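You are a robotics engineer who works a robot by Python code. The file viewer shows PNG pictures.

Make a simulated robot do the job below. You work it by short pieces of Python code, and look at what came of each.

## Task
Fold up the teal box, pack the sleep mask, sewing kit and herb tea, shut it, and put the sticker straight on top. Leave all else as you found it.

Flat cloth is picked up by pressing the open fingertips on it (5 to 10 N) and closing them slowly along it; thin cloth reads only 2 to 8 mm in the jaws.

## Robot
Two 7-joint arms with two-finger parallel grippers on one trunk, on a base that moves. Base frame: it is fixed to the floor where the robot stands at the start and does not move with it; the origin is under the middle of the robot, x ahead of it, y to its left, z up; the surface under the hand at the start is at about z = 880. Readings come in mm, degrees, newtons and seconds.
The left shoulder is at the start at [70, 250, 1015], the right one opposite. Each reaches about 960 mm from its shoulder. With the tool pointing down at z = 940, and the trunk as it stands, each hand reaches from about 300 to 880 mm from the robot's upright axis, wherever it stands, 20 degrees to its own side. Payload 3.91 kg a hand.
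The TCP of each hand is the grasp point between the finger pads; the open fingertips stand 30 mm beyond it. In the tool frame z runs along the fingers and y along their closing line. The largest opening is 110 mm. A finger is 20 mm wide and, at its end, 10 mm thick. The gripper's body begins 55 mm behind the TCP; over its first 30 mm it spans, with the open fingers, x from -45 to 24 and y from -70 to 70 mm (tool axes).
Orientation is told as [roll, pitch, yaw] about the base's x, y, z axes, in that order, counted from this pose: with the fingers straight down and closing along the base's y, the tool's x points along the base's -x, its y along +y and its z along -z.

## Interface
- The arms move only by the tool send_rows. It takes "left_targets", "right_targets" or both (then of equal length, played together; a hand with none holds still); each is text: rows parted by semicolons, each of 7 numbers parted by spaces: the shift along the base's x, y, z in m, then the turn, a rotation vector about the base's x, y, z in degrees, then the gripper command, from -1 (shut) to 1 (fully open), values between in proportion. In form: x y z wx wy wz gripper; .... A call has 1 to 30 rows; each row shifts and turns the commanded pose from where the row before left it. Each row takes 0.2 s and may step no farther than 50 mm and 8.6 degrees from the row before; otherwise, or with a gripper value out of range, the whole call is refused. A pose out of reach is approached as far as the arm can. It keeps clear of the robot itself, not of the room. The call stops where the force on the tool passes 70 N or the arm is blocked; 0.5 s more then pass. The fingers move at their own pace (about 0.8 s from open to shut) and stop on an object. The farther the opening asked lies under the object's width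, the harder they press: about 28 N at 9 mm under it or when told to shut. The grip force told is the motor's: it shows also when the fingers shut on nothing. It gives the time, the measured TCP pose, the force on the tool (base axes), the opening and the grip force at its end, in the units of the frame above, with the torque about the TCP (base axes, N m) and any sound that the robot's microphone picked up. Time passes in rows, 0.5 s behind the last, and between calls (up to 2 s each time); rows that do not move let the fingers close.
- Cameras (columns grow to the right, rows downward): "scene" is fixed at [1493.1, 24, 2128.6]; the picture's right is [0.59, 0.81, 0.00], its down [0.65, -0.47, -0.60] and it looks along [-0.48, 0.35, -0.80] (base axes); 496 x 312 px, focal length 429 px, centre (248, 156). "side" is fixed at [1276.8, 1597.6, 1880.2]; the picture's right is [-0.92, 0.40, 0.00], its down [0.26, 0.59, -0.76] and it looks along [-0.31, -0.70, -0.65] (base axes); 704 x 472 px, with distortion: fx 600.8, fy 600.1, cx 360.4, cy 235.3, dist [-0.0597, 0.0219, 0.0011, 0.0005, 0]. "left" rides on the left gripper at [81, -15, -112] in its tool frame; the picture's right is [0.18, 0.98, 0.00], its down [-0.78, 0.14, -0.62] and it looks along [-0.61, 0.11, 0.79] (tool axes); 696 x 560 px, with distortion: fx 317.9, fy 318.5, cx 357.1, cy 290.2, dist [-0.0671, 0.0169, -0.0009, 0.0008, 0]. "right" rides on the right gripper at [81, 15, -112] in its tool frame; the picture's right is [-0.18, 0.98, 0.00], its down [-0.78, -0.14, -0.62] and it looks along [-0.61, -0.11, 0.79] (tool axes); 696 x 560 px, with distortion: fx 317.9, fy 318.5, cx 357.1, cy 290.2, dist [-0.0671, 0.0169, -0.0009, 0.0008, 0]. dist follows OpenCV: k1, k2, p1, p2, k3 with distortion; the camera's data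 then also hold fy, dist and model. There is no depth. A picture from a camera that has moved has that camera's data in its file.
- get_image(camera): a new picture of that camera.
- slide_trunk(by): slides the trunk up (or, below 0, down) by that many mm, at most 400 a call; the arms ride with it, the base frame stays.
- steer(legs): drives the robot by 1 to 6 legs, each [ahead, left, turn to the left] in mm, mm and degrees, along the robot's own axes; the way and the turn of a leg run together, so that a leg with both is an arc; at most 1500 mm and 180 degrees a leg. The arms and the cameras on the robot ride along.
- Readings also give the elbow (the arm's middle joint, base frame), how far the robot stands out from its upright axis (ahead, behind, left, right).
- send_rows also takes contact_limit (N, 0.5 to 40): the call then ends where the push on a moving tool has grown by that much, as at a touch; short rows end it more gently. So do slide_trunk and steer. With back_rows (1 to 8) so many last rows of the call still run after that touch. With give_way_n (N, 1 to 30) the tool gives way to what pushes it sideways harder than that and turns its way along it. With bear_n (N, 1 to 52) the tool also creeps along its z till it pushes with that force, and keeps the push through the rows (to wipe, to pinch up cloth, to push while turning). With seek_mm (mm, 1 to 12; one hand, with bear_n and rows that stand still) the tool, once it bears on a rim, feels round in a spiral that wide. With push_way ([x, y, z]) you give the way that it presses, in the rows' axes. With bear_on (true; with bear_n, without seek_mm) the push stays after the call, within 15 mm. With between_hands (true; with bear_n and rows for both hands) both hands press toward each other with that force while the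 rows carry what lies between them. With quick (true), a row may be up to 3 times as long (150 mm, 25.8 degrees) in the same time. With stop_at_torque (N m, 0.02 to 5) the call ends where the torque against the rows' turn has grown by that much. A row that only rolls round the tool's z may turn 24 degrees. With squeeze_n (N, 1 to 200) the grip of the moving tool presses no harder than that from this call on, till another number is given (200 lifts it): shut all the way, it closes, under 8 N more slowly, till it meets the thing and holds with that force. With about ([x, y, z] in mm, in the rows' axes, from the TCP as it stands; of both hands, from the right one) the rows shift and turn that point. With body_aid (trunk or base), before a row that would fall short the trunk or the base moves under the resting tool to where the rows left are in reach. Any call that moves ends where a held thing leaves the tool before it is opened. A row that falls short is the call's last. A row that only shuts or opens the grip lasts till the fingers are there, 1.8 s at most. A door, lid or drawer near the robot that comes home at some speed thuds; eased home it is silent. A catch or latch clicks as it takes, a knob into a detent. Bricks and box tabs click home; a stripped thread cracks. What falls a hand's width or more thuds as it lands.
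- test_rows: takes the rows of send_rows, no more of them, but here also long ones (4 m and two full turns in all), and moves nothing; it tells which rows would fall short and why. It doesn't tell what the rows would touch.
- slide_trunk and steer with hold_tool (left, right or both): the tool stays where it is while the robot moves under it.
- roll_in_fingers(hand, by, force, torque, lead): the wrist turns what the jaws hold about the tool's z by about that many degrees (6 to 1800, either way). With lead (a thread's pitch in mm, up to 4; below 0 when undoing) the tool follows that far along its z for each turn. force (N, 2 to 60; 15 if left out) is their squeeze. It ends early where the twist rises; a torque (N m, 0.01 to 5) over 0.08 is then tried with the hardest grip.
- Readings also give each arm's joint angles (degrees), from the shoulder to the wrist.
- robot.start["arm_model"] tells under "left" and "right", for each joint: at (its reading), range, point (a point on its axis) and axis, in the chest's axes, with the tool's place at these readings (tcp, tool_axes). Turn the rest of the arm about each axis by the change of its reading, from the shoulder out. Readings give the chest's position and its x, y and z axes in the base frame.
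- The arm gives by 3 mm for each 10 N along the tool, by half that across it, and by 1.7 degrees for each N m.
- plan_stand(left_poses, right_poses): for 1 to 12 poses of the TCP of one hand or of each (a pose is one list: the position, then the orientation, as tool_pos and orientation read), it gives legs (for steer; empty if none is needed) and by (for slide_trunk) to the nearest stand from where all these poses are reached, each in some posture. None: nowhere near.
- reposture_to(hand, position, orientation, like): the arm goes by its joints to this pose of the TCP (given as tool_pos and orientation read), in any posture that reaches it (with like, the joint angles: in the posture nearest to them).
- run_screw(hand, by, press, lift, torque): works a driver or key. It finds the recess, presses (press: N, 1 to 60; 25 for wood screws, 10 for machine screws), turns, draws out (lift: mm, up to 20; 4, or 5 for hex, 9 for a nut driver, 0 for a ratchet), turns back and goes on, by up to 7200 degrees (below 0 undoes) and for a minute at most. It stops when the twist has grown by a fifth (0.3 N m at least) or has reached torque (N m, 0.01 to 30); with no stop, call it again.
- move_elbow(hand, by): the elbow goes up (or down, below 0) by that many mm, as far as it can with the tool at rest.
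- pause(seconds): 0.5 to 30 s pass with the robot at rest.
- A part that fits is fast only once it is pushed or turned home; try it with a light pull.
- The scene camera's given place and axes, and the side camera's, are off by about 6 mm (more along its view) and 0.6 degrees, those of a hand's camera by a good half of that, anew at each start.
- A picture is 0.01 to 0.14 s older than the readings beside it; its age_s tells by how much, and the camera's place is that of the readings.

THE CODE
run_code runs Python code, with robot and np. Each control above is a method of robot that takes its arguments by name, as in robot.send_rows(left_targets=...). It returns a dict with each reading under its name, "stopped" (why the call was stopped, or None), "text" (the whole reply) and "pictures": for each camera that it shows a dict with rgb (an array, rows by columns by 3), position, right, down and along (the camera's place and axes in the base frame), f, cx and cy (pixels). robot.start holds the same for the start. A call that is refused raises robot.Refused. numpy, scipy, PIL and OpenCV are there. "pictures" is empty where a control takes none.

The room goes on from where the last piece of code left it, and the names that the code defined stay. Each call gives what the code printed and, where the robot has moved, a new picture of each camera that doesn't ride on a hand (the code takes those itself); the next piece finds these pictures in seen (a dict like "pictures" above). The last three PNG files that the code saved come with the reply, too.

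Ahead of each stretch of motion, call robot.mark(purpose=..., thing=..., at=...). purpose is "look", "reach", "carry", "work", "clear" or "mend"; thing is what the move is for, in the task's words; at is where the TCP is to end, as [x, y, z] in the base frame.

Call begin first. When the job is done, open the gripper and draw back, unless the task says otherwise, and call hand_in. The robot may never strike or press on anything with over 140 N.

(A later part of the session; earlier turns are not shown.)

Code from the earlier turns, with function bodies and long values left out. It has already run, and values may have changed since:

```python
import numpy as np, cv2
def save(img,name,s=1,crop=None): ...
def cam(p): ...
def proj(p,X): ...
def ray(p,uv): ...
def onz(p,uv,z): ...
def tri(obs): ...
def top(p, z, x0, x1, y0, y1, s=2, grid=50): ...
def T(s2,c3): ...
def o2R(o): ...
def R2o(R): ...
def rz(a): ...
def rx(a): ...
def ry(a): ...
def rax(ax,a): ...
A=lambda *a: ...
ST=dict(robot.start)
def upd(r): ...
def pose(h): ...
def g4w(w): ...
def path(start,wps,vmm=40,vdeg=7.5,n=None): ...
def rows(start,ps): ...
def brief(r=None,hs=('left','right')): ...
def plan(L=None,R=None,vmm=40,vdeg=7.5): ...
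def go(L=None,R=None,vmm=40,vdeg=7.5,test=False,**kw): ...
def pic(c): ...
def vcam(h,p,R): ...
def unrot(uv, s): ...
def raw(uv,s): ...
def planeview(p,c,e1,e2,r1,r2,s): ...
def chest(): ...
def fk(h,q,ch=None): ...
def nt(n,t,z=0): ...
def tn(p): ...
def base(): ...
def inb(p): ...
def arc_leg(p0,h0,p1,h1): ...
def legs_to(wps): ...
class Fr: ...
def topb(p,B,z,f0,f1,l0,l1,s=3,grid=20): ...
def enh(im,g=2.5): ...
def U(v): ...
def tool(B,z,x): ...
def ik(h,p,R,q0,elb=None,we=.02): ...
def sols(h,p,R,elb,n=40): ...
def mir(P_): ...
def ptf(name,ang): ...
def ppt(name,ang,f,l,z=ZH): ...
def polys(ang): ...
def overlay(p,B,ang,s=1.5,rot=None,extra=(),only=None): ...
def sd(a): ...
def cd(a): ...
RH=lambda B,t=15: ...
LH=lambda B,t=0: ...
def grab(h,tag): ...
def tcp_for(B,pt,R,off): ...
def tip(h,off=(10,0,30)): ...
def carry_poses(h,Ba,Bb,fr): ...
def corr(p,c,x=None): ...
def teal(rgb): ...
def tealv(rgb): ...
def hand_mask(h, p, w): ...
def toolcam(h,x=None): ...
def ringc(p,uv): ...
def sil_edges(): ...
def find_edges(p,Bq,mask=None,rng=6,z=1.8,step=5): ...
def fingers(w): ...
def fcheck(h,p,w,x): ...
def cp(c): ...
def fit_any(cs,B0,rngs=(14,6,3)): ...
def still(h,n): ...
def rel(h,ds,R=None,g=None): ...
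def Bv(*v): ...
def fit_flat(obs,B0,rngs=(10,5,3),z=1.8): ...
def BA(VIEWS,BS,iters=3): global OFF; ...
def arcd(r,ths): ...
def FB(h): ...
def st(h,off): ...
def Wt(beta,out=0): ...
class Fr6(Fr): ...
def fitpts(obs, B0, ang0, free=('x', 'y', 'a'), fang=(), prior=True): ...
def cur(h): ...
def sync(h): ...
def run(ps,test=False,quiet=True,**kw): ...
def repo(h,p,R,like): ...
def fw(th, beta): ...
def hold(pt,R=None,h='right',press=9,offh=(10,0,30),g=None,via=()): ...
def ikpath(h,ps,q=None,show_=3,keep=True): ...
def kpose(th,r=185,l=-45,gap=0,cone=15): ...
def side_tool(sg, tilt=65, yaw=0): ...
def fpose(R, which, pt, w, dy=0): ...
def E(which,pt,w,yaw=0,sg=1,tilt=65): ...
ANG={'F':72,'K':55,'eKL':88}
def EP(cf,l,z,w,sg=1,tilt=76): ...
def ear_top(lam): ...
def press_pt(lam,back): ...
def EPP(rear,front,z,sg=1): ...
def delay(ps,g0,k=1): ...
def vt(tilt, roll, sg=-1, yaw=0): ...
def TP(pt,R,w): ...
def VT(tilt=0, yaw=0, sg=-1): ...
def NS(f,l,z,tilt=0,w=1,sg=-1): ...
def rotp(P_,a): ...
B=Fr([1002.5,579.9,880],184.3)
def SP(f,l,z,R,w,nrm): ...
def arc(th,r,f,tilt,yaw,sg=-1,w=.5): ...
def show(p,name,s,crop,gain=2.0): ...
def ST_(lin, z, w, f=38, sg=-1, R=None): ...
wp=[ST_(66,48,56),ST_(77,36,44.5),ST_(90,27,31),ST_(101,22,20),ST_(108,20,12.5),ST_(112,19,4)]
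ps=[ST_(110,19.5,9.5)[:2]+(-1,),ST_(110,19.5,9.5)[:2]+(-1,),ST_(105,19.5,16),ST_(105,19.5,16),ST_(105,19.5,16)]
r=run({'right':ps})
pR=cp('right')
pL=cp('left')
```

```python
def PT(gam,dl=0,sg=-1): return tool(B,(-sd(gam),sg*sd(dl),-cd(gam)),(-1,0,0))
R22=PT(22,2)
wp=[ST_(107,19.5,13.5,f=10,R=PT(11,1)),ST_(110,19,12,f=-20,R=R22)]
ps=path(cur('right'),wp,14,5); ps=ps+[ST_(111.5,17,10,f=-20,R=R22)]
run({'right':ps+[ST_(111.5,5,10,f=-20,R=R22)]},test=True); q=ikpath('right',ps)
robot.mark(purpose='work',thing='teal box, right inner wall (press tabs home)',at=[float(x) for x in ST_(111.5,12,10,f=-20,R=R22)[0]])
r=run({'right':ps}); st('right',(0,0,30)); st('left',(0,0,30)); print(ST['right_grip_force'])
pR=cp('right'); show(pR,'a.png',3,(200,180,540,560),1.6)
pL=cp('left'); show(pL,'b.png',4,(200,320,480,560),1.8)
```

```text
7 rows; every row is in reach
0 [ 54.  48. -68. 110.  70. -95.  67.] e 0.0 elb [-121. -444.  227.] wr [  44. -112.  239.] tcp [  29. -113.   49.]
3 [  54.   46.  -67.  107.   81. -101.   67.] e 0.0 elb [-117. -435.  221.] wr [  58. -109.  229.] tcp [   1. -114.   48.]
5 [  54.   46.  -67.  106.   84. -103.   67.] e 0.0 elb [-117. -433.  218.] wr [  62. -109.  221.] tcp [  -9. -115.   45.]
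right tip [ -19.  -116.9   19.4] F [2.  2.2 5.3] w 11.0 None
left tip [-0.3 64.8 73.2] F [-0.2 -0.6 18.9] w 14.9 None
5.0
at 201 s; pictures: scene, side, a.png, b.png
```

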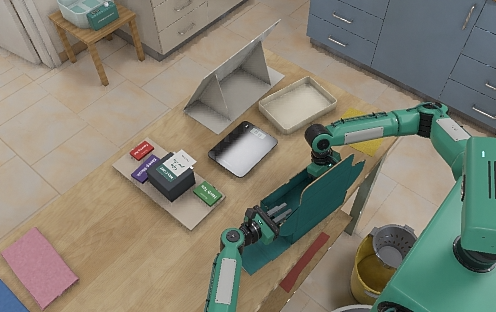

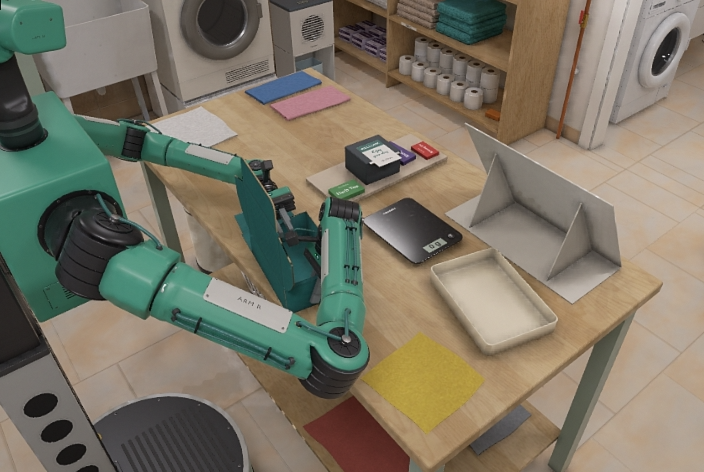

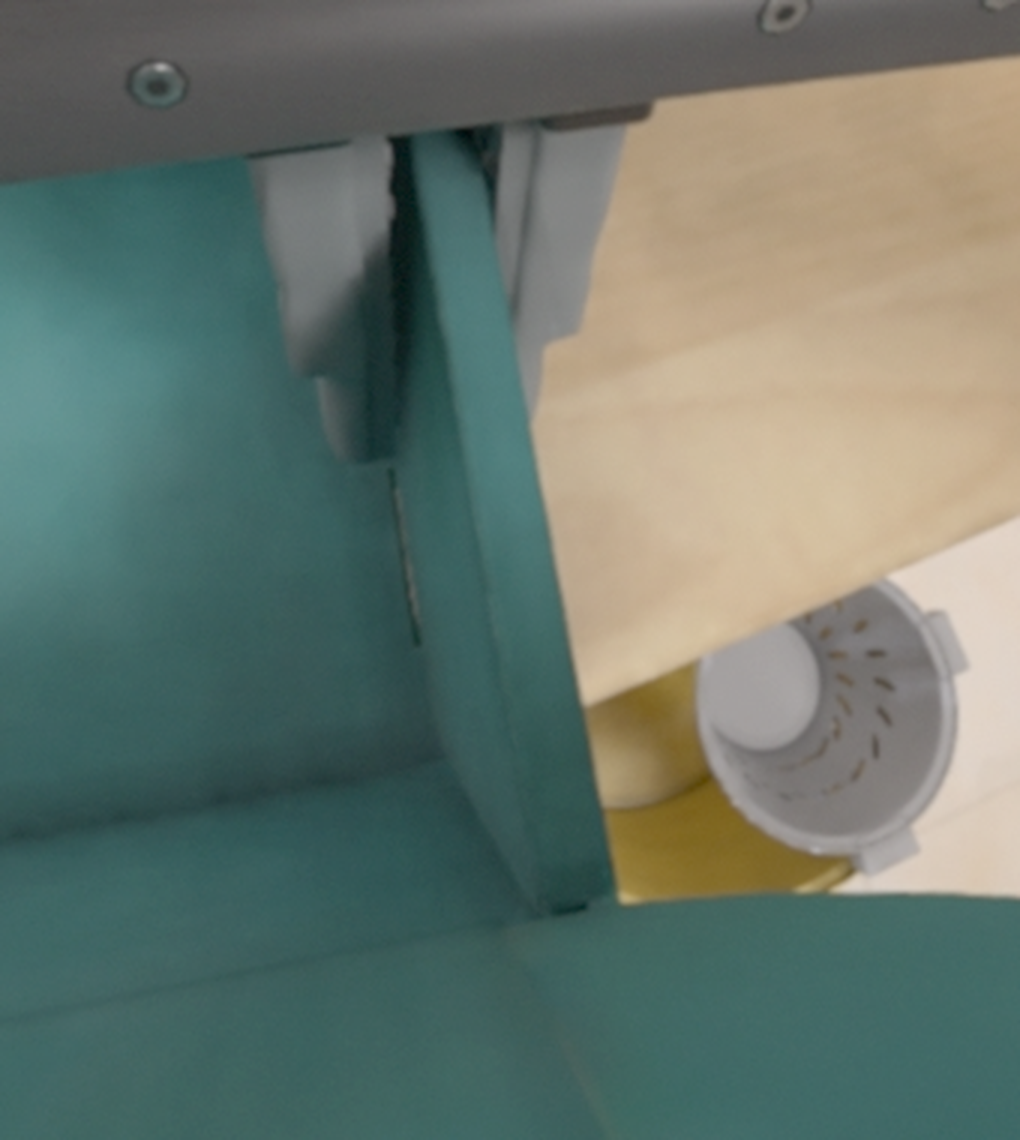

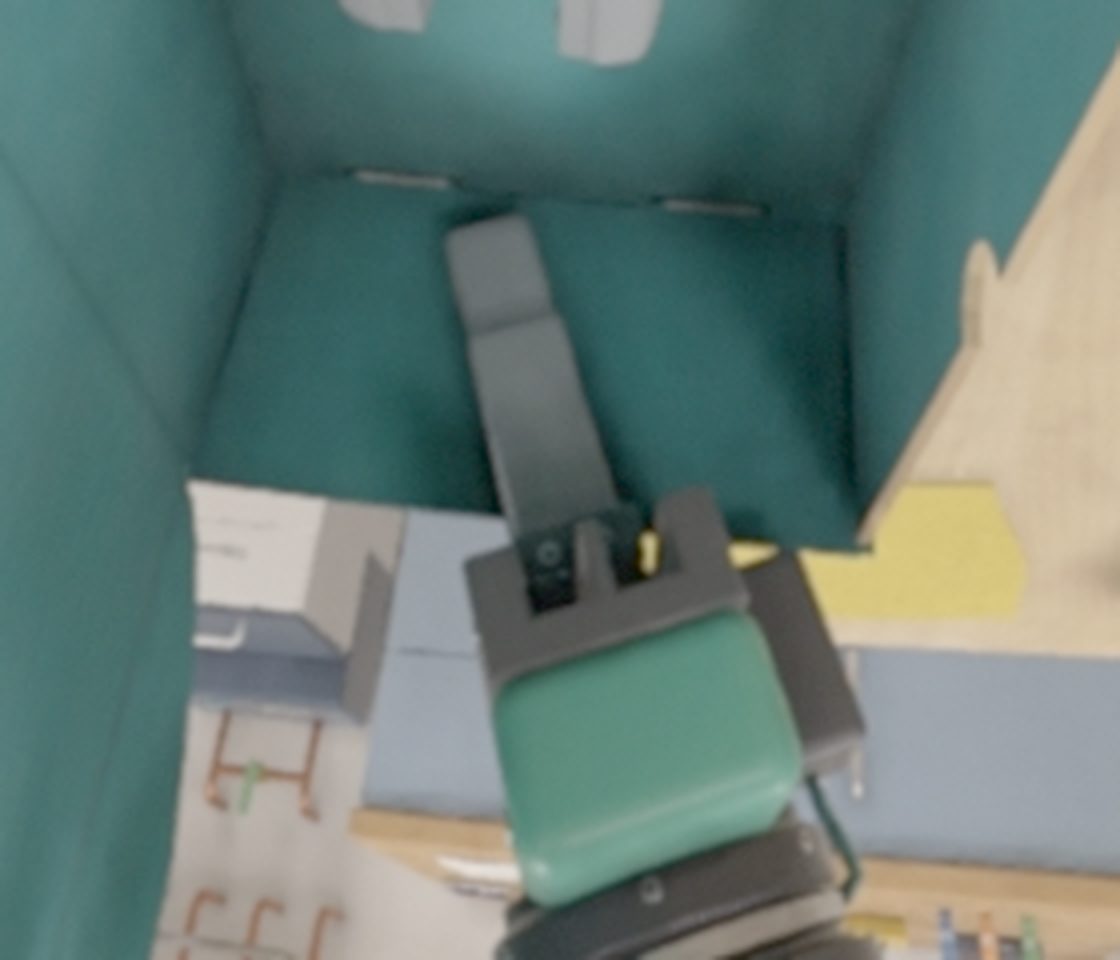

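```python
ps=rel('right',[A(0,0,-3),A(0,0,-3),A(0,0,-2.5),A(0,0,-2.5),A(0,0,-2),A(0,0,0),A(0,0,0)])
r=run({'right':ps}); st('right',(0,0,30)); st('left',(0,0,30)); print(ST['right_grip_force'],ST['right_moment'])
pR=cp('right'); show(pR,'a.png',3,(200,180,540,560),1.6)
pL=cp('left'); show(pL,'b.png',4,(200,320,480,560),1.8)
```

```text
right tip [ -18.1 -115.6   13.1] F [-0.8 -0.8 22.3] w 11.1 None
left tip [-0.5 64.9 73.3] F [ 0.7 -0.2 17.7] w 14.9 None
4.7 [-0.44, 1.1, -0.09]
at 202 s; pictures: scene, side, a.png, b.png
```

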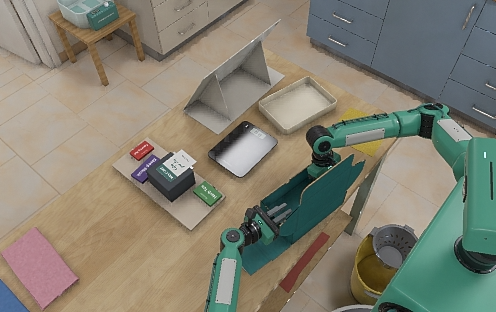

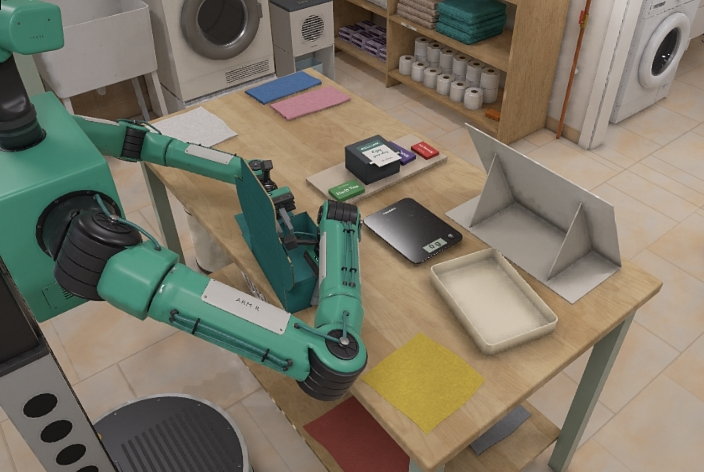

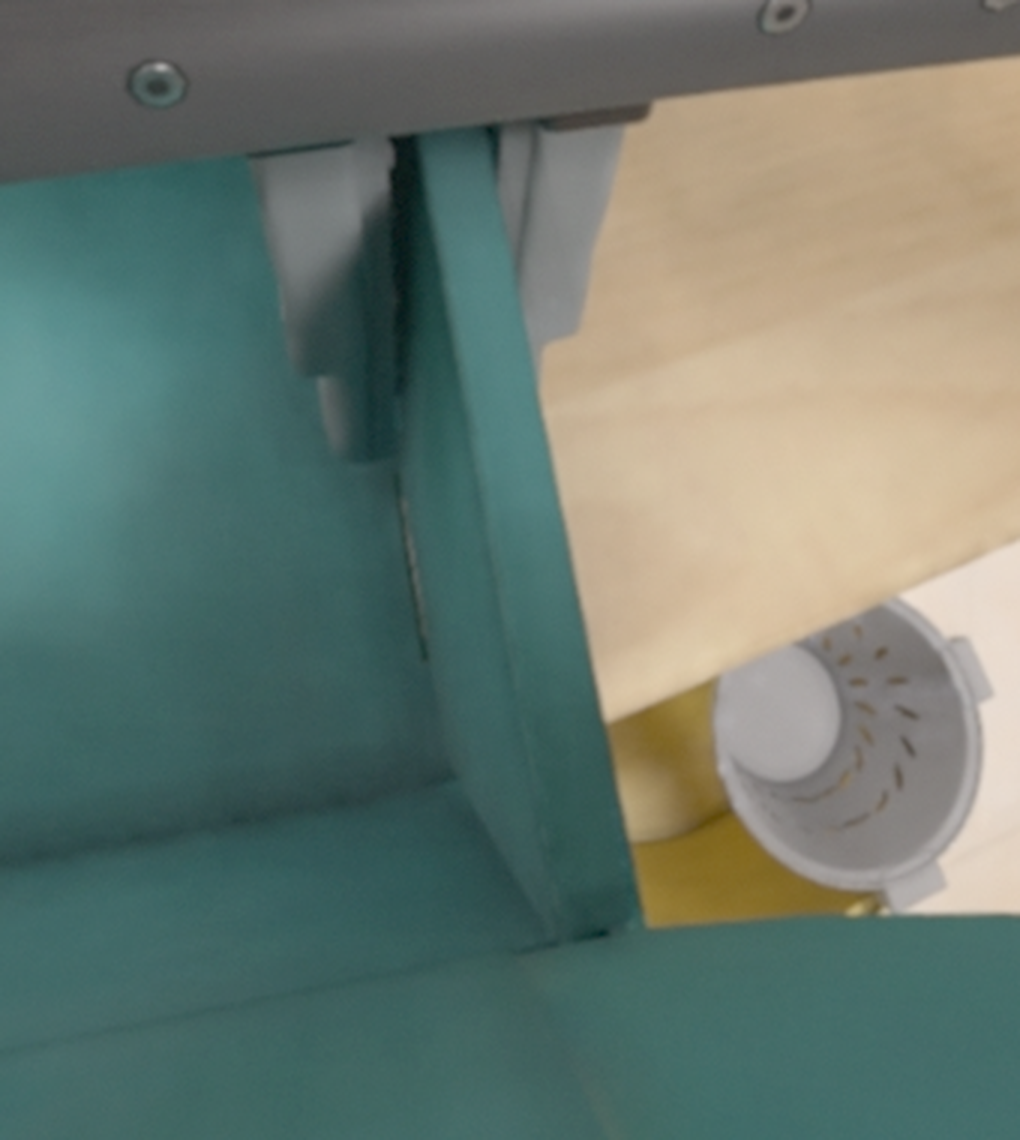

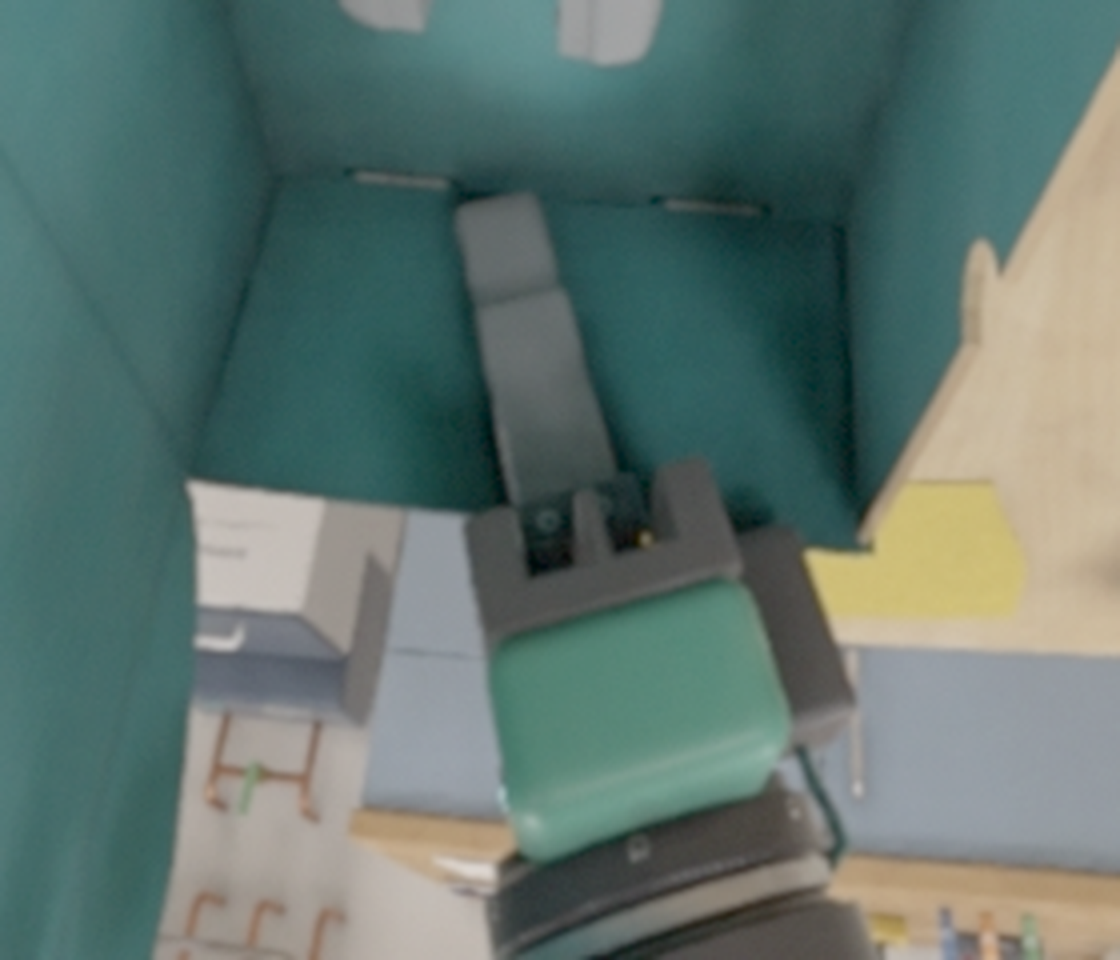

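```python
pc_,Rc_,gc_=cur('right'); t0=B.b(pc_+Rc_@A(0,0,30)); print(t0)
def PP(f,l,z,R,w): return (tcp_for(B,(f,l,z),R,(0,0,30)),R,g4w(w))
ps=[PP(-20,-117.2,t0[2],PT(22,3),6.5),PP(-20,-118.2,t0[2],PT(22,4.2),6.5)]; ps+=[ps[-1]]*3
r=run({'right':ps}); st('right',(0,0,30)); st('left',(0,0,30)); print(ST['right_grip_force'],ST['right_moment'])
pR=cp('right'); show(pR,'a.png',3,(200,180,540,560),1.6)
pL=cp('left'); show(pL,'b.png',4,(200,320,480,560),1.8)
```

```text
[ -20.  -116.5    4. ]
right tip [ -18.1 -116.    13. ] F [ 0.   0.4 20.3] w 11.2 None
left tip [-0.4 65.  73.3] F [ 0.6 -0.6 18.6] w 14.8 None
14.9 [-1.23, 0.98, -0.32]
at 203 s; pictures: scene, side, a.png, b.png
```

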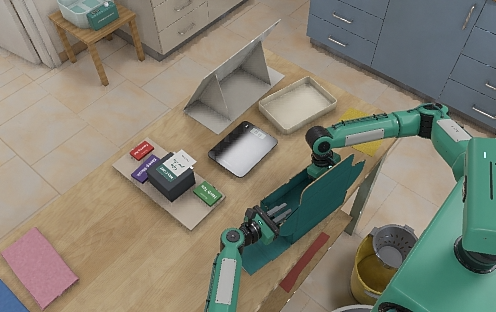

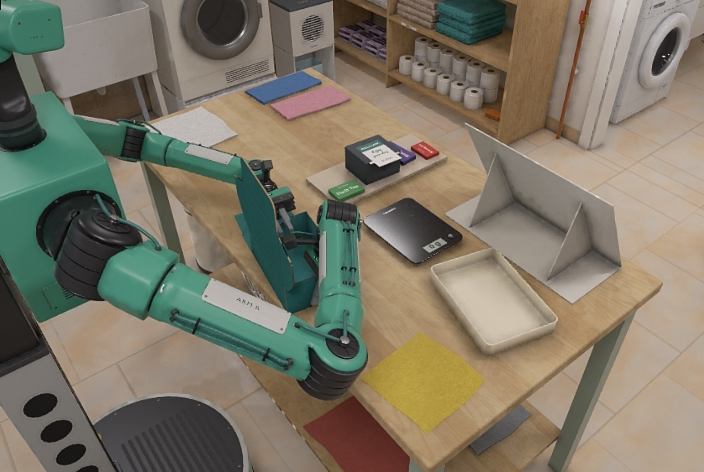

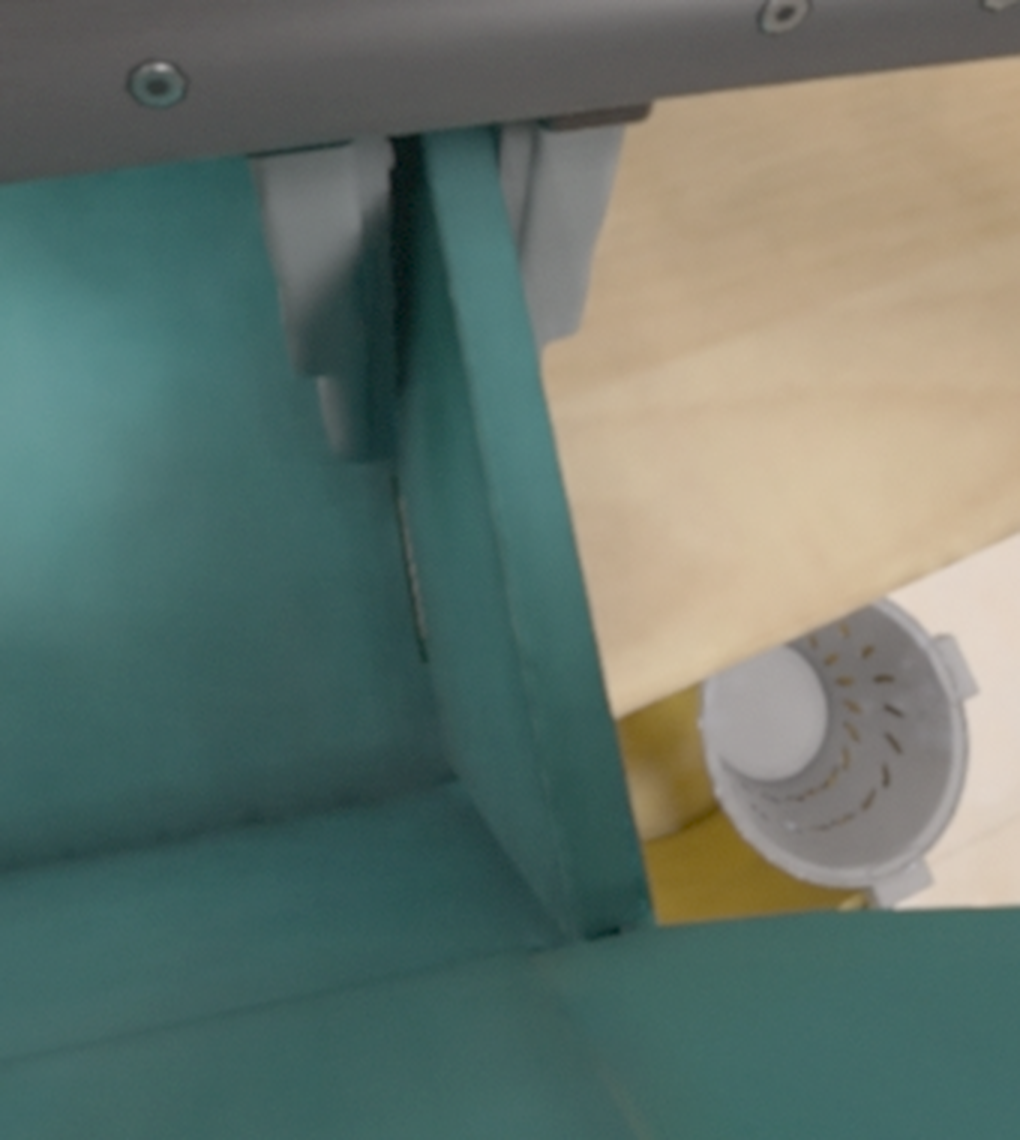

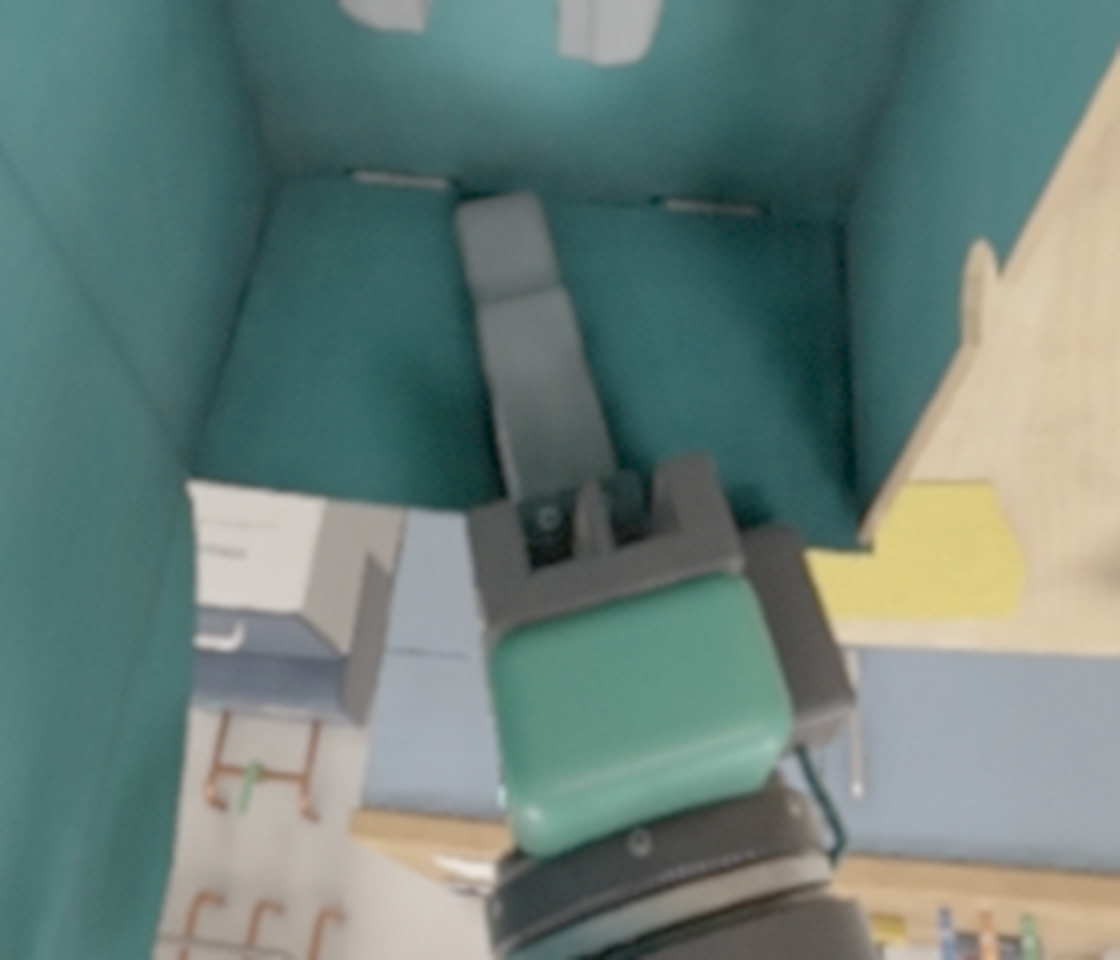

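```python
def onl(p,uv,l):
    # intersect pixel ray with plane l=const in B
    a=B.b(onz(p,uv,880)[0]); c=B.b(np.array(p['position'],float)); t=(l-c[1])/(a[1]-c[1]); return c+t*(a-c)
print('cam',B.b(np.array(pL['position'])).round(1), B.b(np.array(pR['position'])).round(1))
def S4(x,y): return unrot(((200+x/4)*1.0,(320+y/4)*1.0),1)
for nm,x,y in [('sil rear',230,487),('sil mid',380,503),('sil front',830,549),('F corner',866,541),('outer corner',873,550),('mark rear',400,180),('mark front',715,207),('slot end r',345,174),('slot end f',768,210)]:
    print(nm,[onl(pL,S4(x,y),l).round(1) for l in(-110.4,-116,-120)])
p_,R_=pose('right')
for x in(-24,24): print('rail',B.b(p_+R_@A(x,0,-55)).round(1))
print((B.R.T@R_).round(3))
im=pL['rgb'][::-1,::-1].astype(float)
for x in (300,378): print(x,[tuple(im[y,x-4:x+5].mean(0).round().astype(int).tolist()) for y in range(360 if x<330 else 366,370 if x<330 else 377)])
show(pR,'a.png',8,(340,440,450,520),1.6)
show(pR,'b.png',8,(300,320,380,420),1.6)
```

```text
cam [ 16.5 188.2 169.8] [-46.2 -92.8 172.1]
sil rear [array([ -67.9, -110.4,   82. ]), array([ -69.5, -116. ,   80.3]), array([ -70.6, -120. ,   79.1])]
sil mid [array([ -34.2, -110.4,   81.7]), array([ -35.1, -116. ,   80. ]), array([ -35.8, -120. ,   78.9])]
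sil front [array([  63.2, -110.4,   81.9]), array([  64.1, -116. ,   80.3]), array([  64.7, -120. ,   79.1])]
F corner [array([  70.9, -110.4,   79.7]), array([  72., -116.,   78.]), array([  72.7, -120. ,   76.8])]
outer corner [array([  72.3, -110.4,   81.4]), array([  73.4, -116. ,   79.7]), array([  74.1, -120. ,   78.5])]
mark rear [array([ -44.2, -110.4,    3.4]), array([ -45.3, -116. ,    0.2]), array([ -46.2, -120. ,   -2. ])]
mark front [array([  37.7, -110.4,    3.6]), array([  38.1, -116. ,    0.5]), array([  38.4, -120. ,   -1.8])]
slot end r [array([ -58.9, -110.4,    3. ]), array([-6.04e+01, -1.16e+02, -1.00e-01]), array([ -61.4, -120. ,   -2.3])]
slot end f [array([  51.2, -110.4,    3.3]), array([ 5.18e+01, -1.16e+02,  1.00e-01]), array([  52.3, -120. ,   -2.1])]
rail [  33.6 -113.5   84.6]
rail [ -11.5 -112.3  101. ]
[[-0.939  0.011 -0.343]
 [ 0.025  0.999 -0.036]
 [ 0.342 -0.043 -0.939]]
300 [(18, 39, 38), (18, 37, 36), (18, 33, 33), (23, 34, 33), (36, 45, 44), (38, 49, 48), (25, 40, 39), (15, 35, 35), (14, 37, 37), (14, 37, 37)]
378 [(6, 21, 20), (5, 20, 19), (5, 18, 17), (5, 16, 15), (9, 18, 17), (17, 25, 23), (17, 26, 25), (9, 21, 20), (5, 20, 19), (5, 21, 21), (6, 22, 22)]
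at 203 s; pictures: a.png, b.png
```

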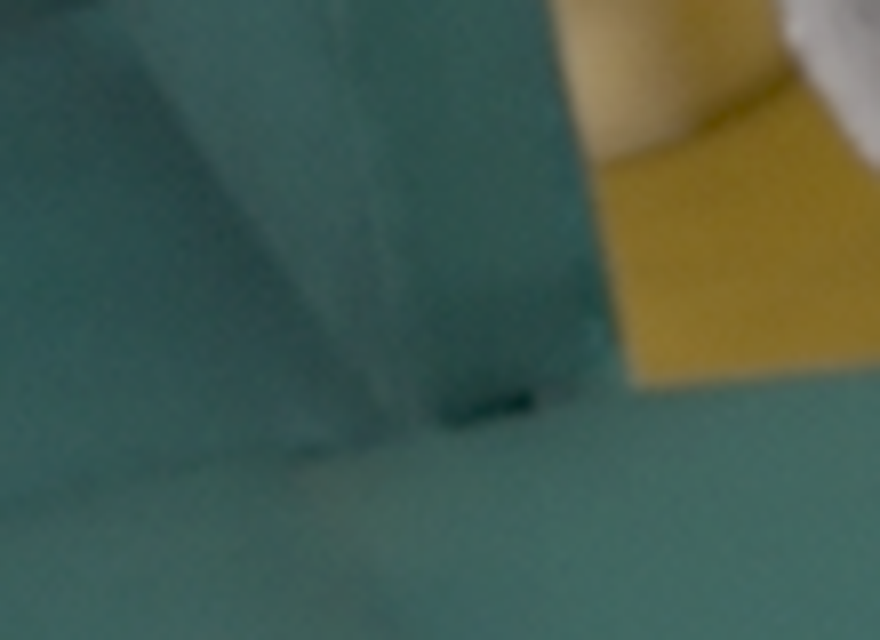

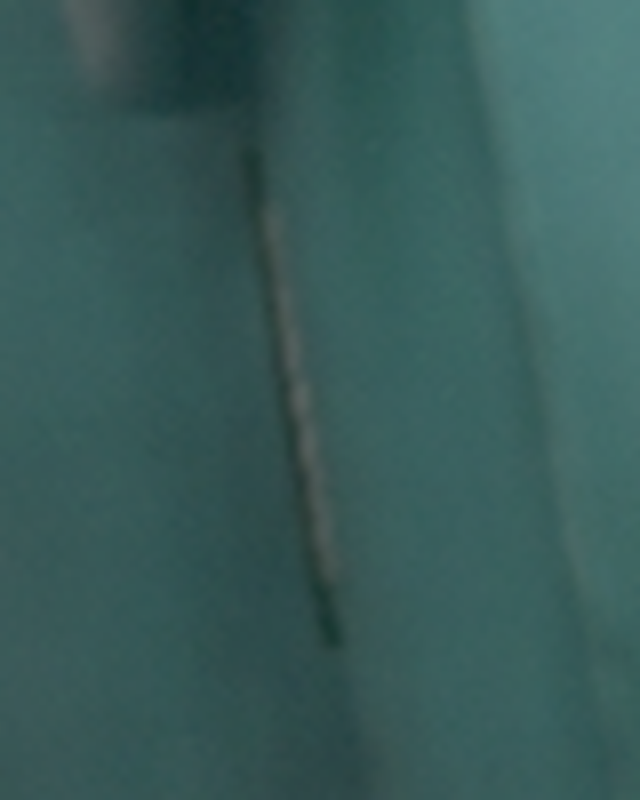

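```python
ps=[PP(-20,-117.6,4-2.2*i,PT(22+.4*i,3.4),8.3) for i in range(1,6)]; ps+=[ps[-1]]*3
r=run({'right':ps}); st('right',(0,0,30)); st('left',(0,0,30)); print(ST['right_grip_force'],ST['right_moment'])
p_,R_=pose('right'); print('rail',B.b(p_+R_@A(-24,0,-55)).round(1))
pR=cp('right'); show(pR,'a.png',3,(200,180,540,560),1.6)
pL=cp('left'); show(pL,'b.png',4,(200,320,480,560),1.8)
```

```text
> heard: click, click
right tip [ -17.  -116.4    9.6] F [-7.5 -5.  41.1] w 11.3 None
left tip [-0.2 66.3 72.2] F [ 2.7 -0.5 18. ] w 15.5 None
9.4 [-0.8, 2.34, -0.08]
rail [  33.8 -113.7   81.8]
at 205 s; pictures: scene, side, a.png, b.png
```

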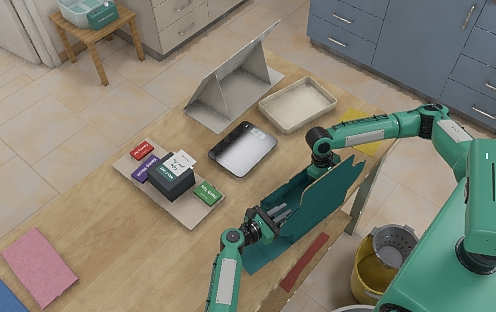

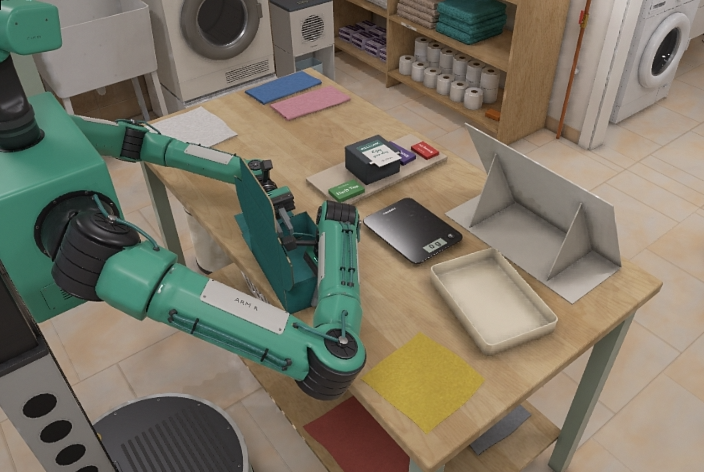

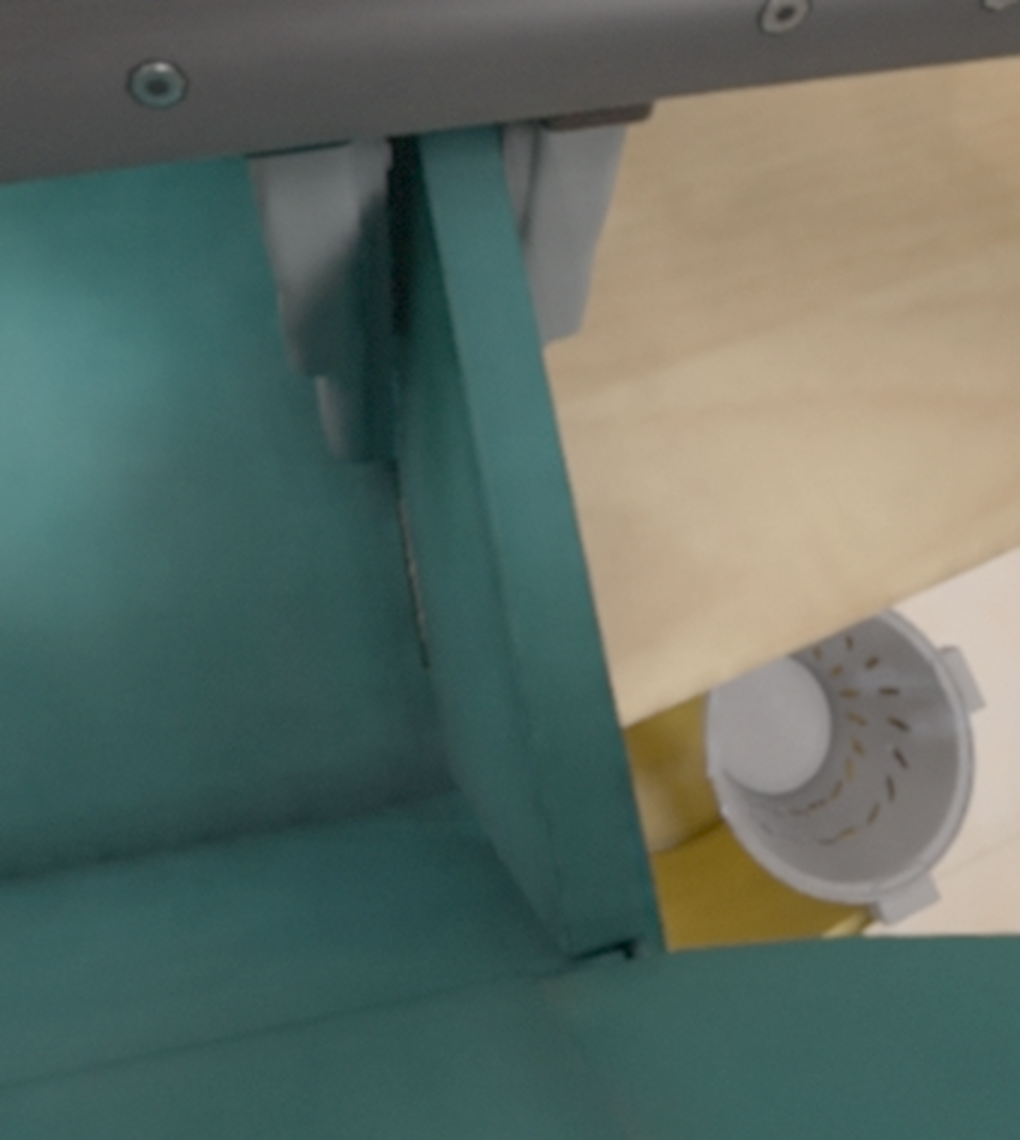

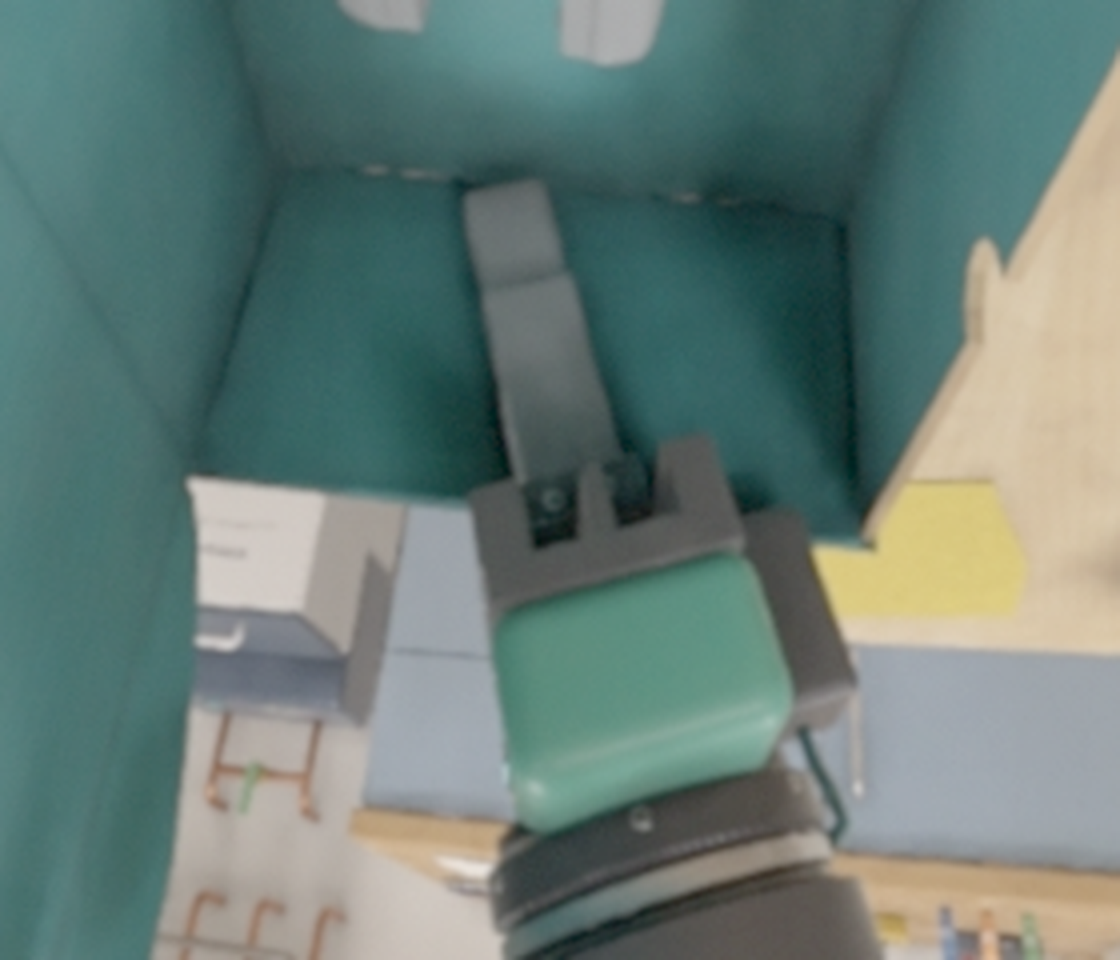

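```python
B=Fr(B.w((-1.5,0,0)),B.a-0.3)
ANG.update(OR=90,SR=90,IR=90)
gripR=PP(-17,-115.2,12.5,PT(21,0),4)
r1=[PP(-18,-116.5,1,PT(22.5,2),4),PP(-17,-115.5,8,PT(21.5,.7),4),gripR]
axp=B.w((0,-120,0)); axf=B.R[:,0]
def tiltp(P_,a): Ra=rax(axf,a); return (axp+Ra@(P_[0]-axp),Ra@P_[1],P_[2])
wl=[TP((0,70,86),VT(82,0,1),14),TP((0,135,90),VT(77,0,1),8),TP((4,230,82),VT(61,0,1),.5),TP((8,300,55),VT(46,0,1),.5),NS(8,304,19,42,.5,1)]
pl_=[cur('left')]*2+path(cur('left'),wl,36)
n=len(pl_); pr_=r1+[gripR]*(n-3-5)+[tiltp(gripR,a) for a in(1,2.2,3.4,4.4,4.8)]
print(n,len(pr_))
run({'left':pl_,'right':pr_},test=True)
q=ikpath('left',pl_,show_=4)
```

```text
11 11
11 rows; every row is in reach
0 [ 47.  32. -72.  90. 141. -47.  84.] e 0.0 elb [-265.  527.  154.] wr [  8. 283.  96.] tcp [ 2. 95. 70.]
4 [ 53.  43. -74.  95. 140. -49.  93.] e 0.0 elb [-288.  585.  206.] wr [  0. 360. 146.] tcp [  1. 176.  97.]
8 [ 65.  53. -83.  95. 124. -58. 103.] e 0.0 elb [-307.  629.  280.] wr [  7. 448. 203.] tcp [  7. 301.  82.]
10 [ 65.  52. -86.  92. 117. -58. 103.] e 0.0 elb [-305.  628.  279.] wr [  8. 459. 176.] tcp [  8. 332.  35.]
at 205 s; pictures: scene, side
```

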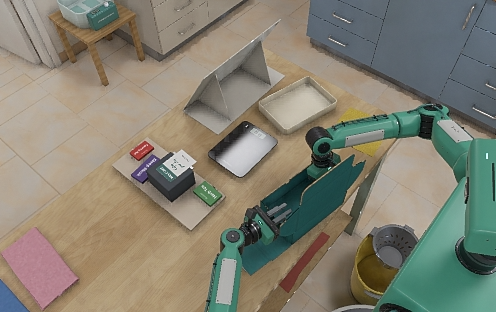

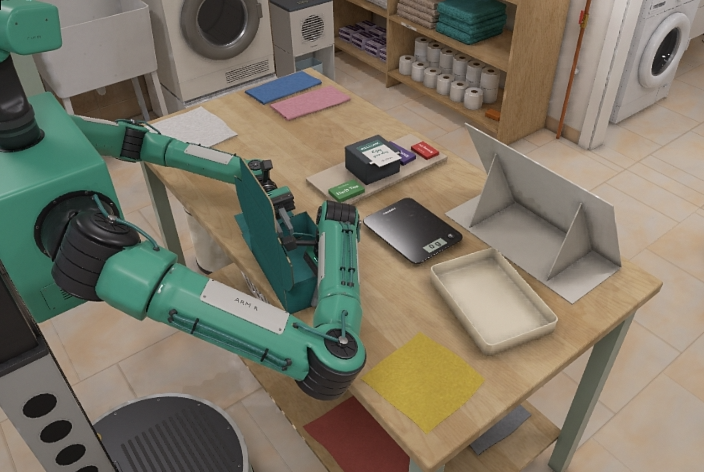

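```python
p_,R_=pose('right'); Rb=B.R.T@R_; gam=np.degrees(np.arcsin(-Rb[0,2])); tb=B.b(tip('right',(0,0,30))); print(gam,tb)
gripR=PP(tb[0],-115.4,tb[2]-.3,PT(gam,0),4)
r1=[PP(-18,-116.5,0,PT(22.5,2),4),PP(tb[0],-115.8,6,PT(gam+.7,.7),4),gripR]
pr_=r1+[gripR]*(n-3-5)+[tiltp(gripR,a) for a in(1,2.2,3.4,4.4,4.8)]
robot.mark(purpose='reach',thing='teal box, left side wall',at=[float(x) for x in pl_[-1][0]])
r=run({'left':pl_,'right':pr_}); st('right',(0,0,30)); st('left',(10,0,30)); print(ST['right_grip_force'],ST['right_moment'])
Bt=Fr6(axp+rax(axf,4.8)@(B.o-axp),B.a,0,4.8); print((Bt.R-rax(axf,4.8)@B.R).round(3))
pL=cp('left'); save(overlay(pL,Bt,ANG,1.5),'a.png')
pS=cp('side'); save(overlay(pS,Bt,ANG,4),'c.png',1,crop=(850,600,1750,1450))
pC=cp('scene'); save(overlay(pC,Bt,ANG,4),'b.png',1,crop=(800,450,1600,1250))
```

```text
19.315921842276477 [ -14.88409034 -116.492549      9.61292013]
right tip [ -15.1 -115.6   11.5] F [ 1.  -0.6  4.4] w 9.3 None
left tip [  7.6 306.   18.6] F [ 0.4  1.  -0.3] w 0.0 None
15.9 [0.08, 0.42, -0.02]
[[ 0.  0.  0.]
 [ 0.  0.  0.]
 [-0.  0.  0.]]
at 208 s; pictures: scene, side, a.png, c.png, b.png
```

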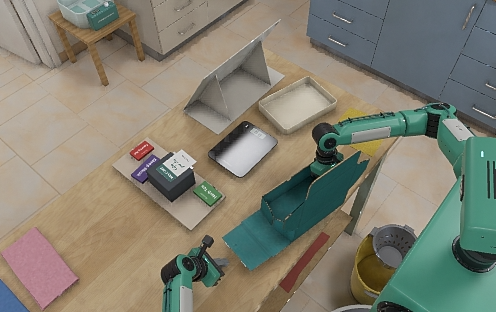

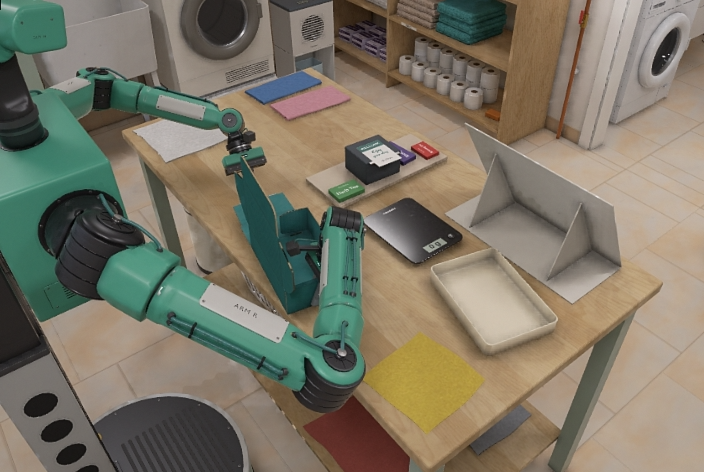

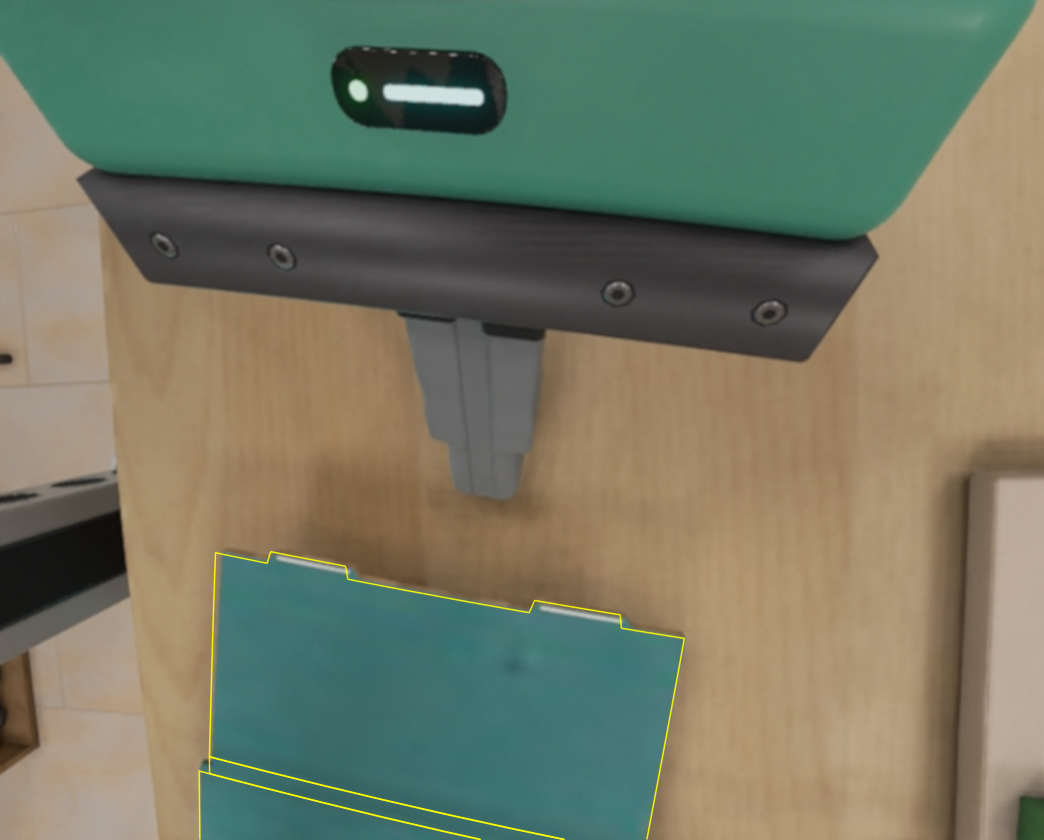

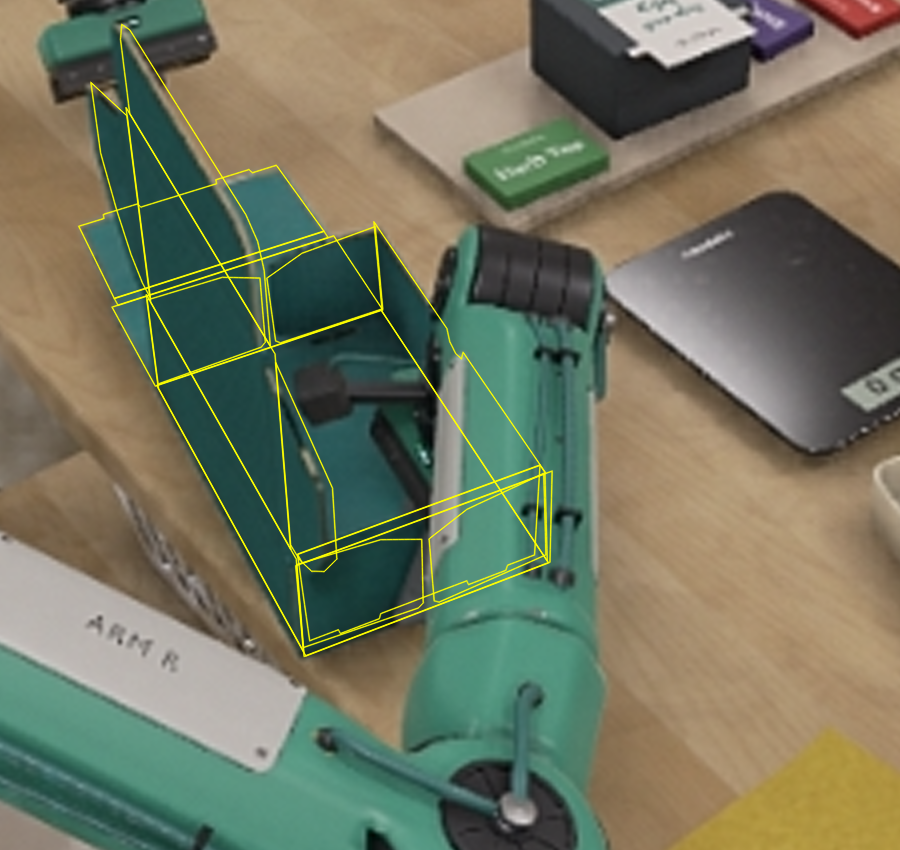

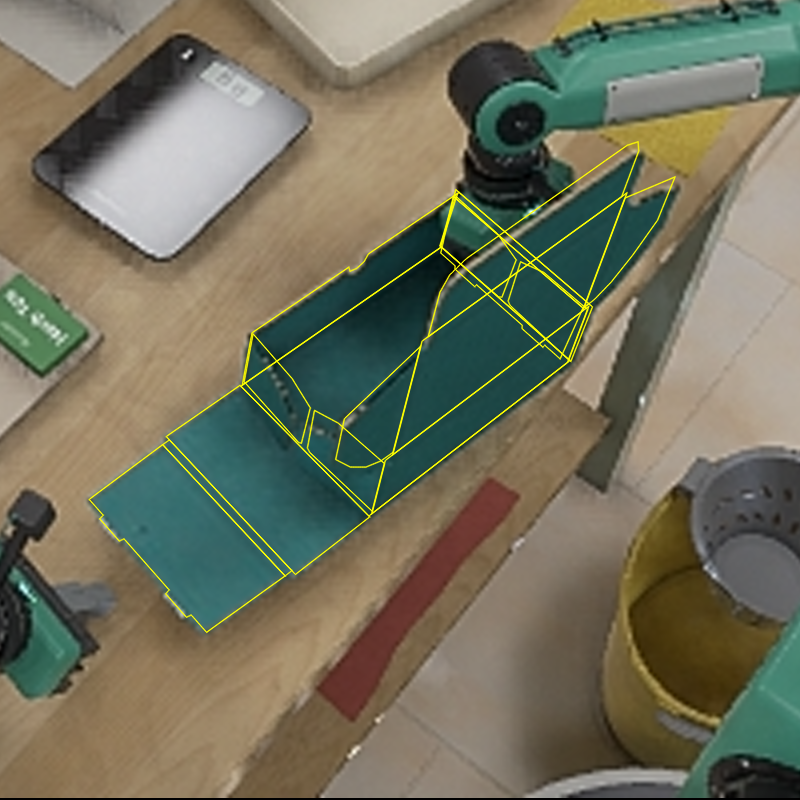

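```python
show(pC,'a.png',10,(245,185,305,245),1.8)
show(pS,'b.png',8,(235,195,325,275),1.8)
pR=cp('right'); save(overlay(pR,Bt,ANG,1.5),'c.png')
```

```text
at 208 s; pictures: a.png, b.png, c.png
```

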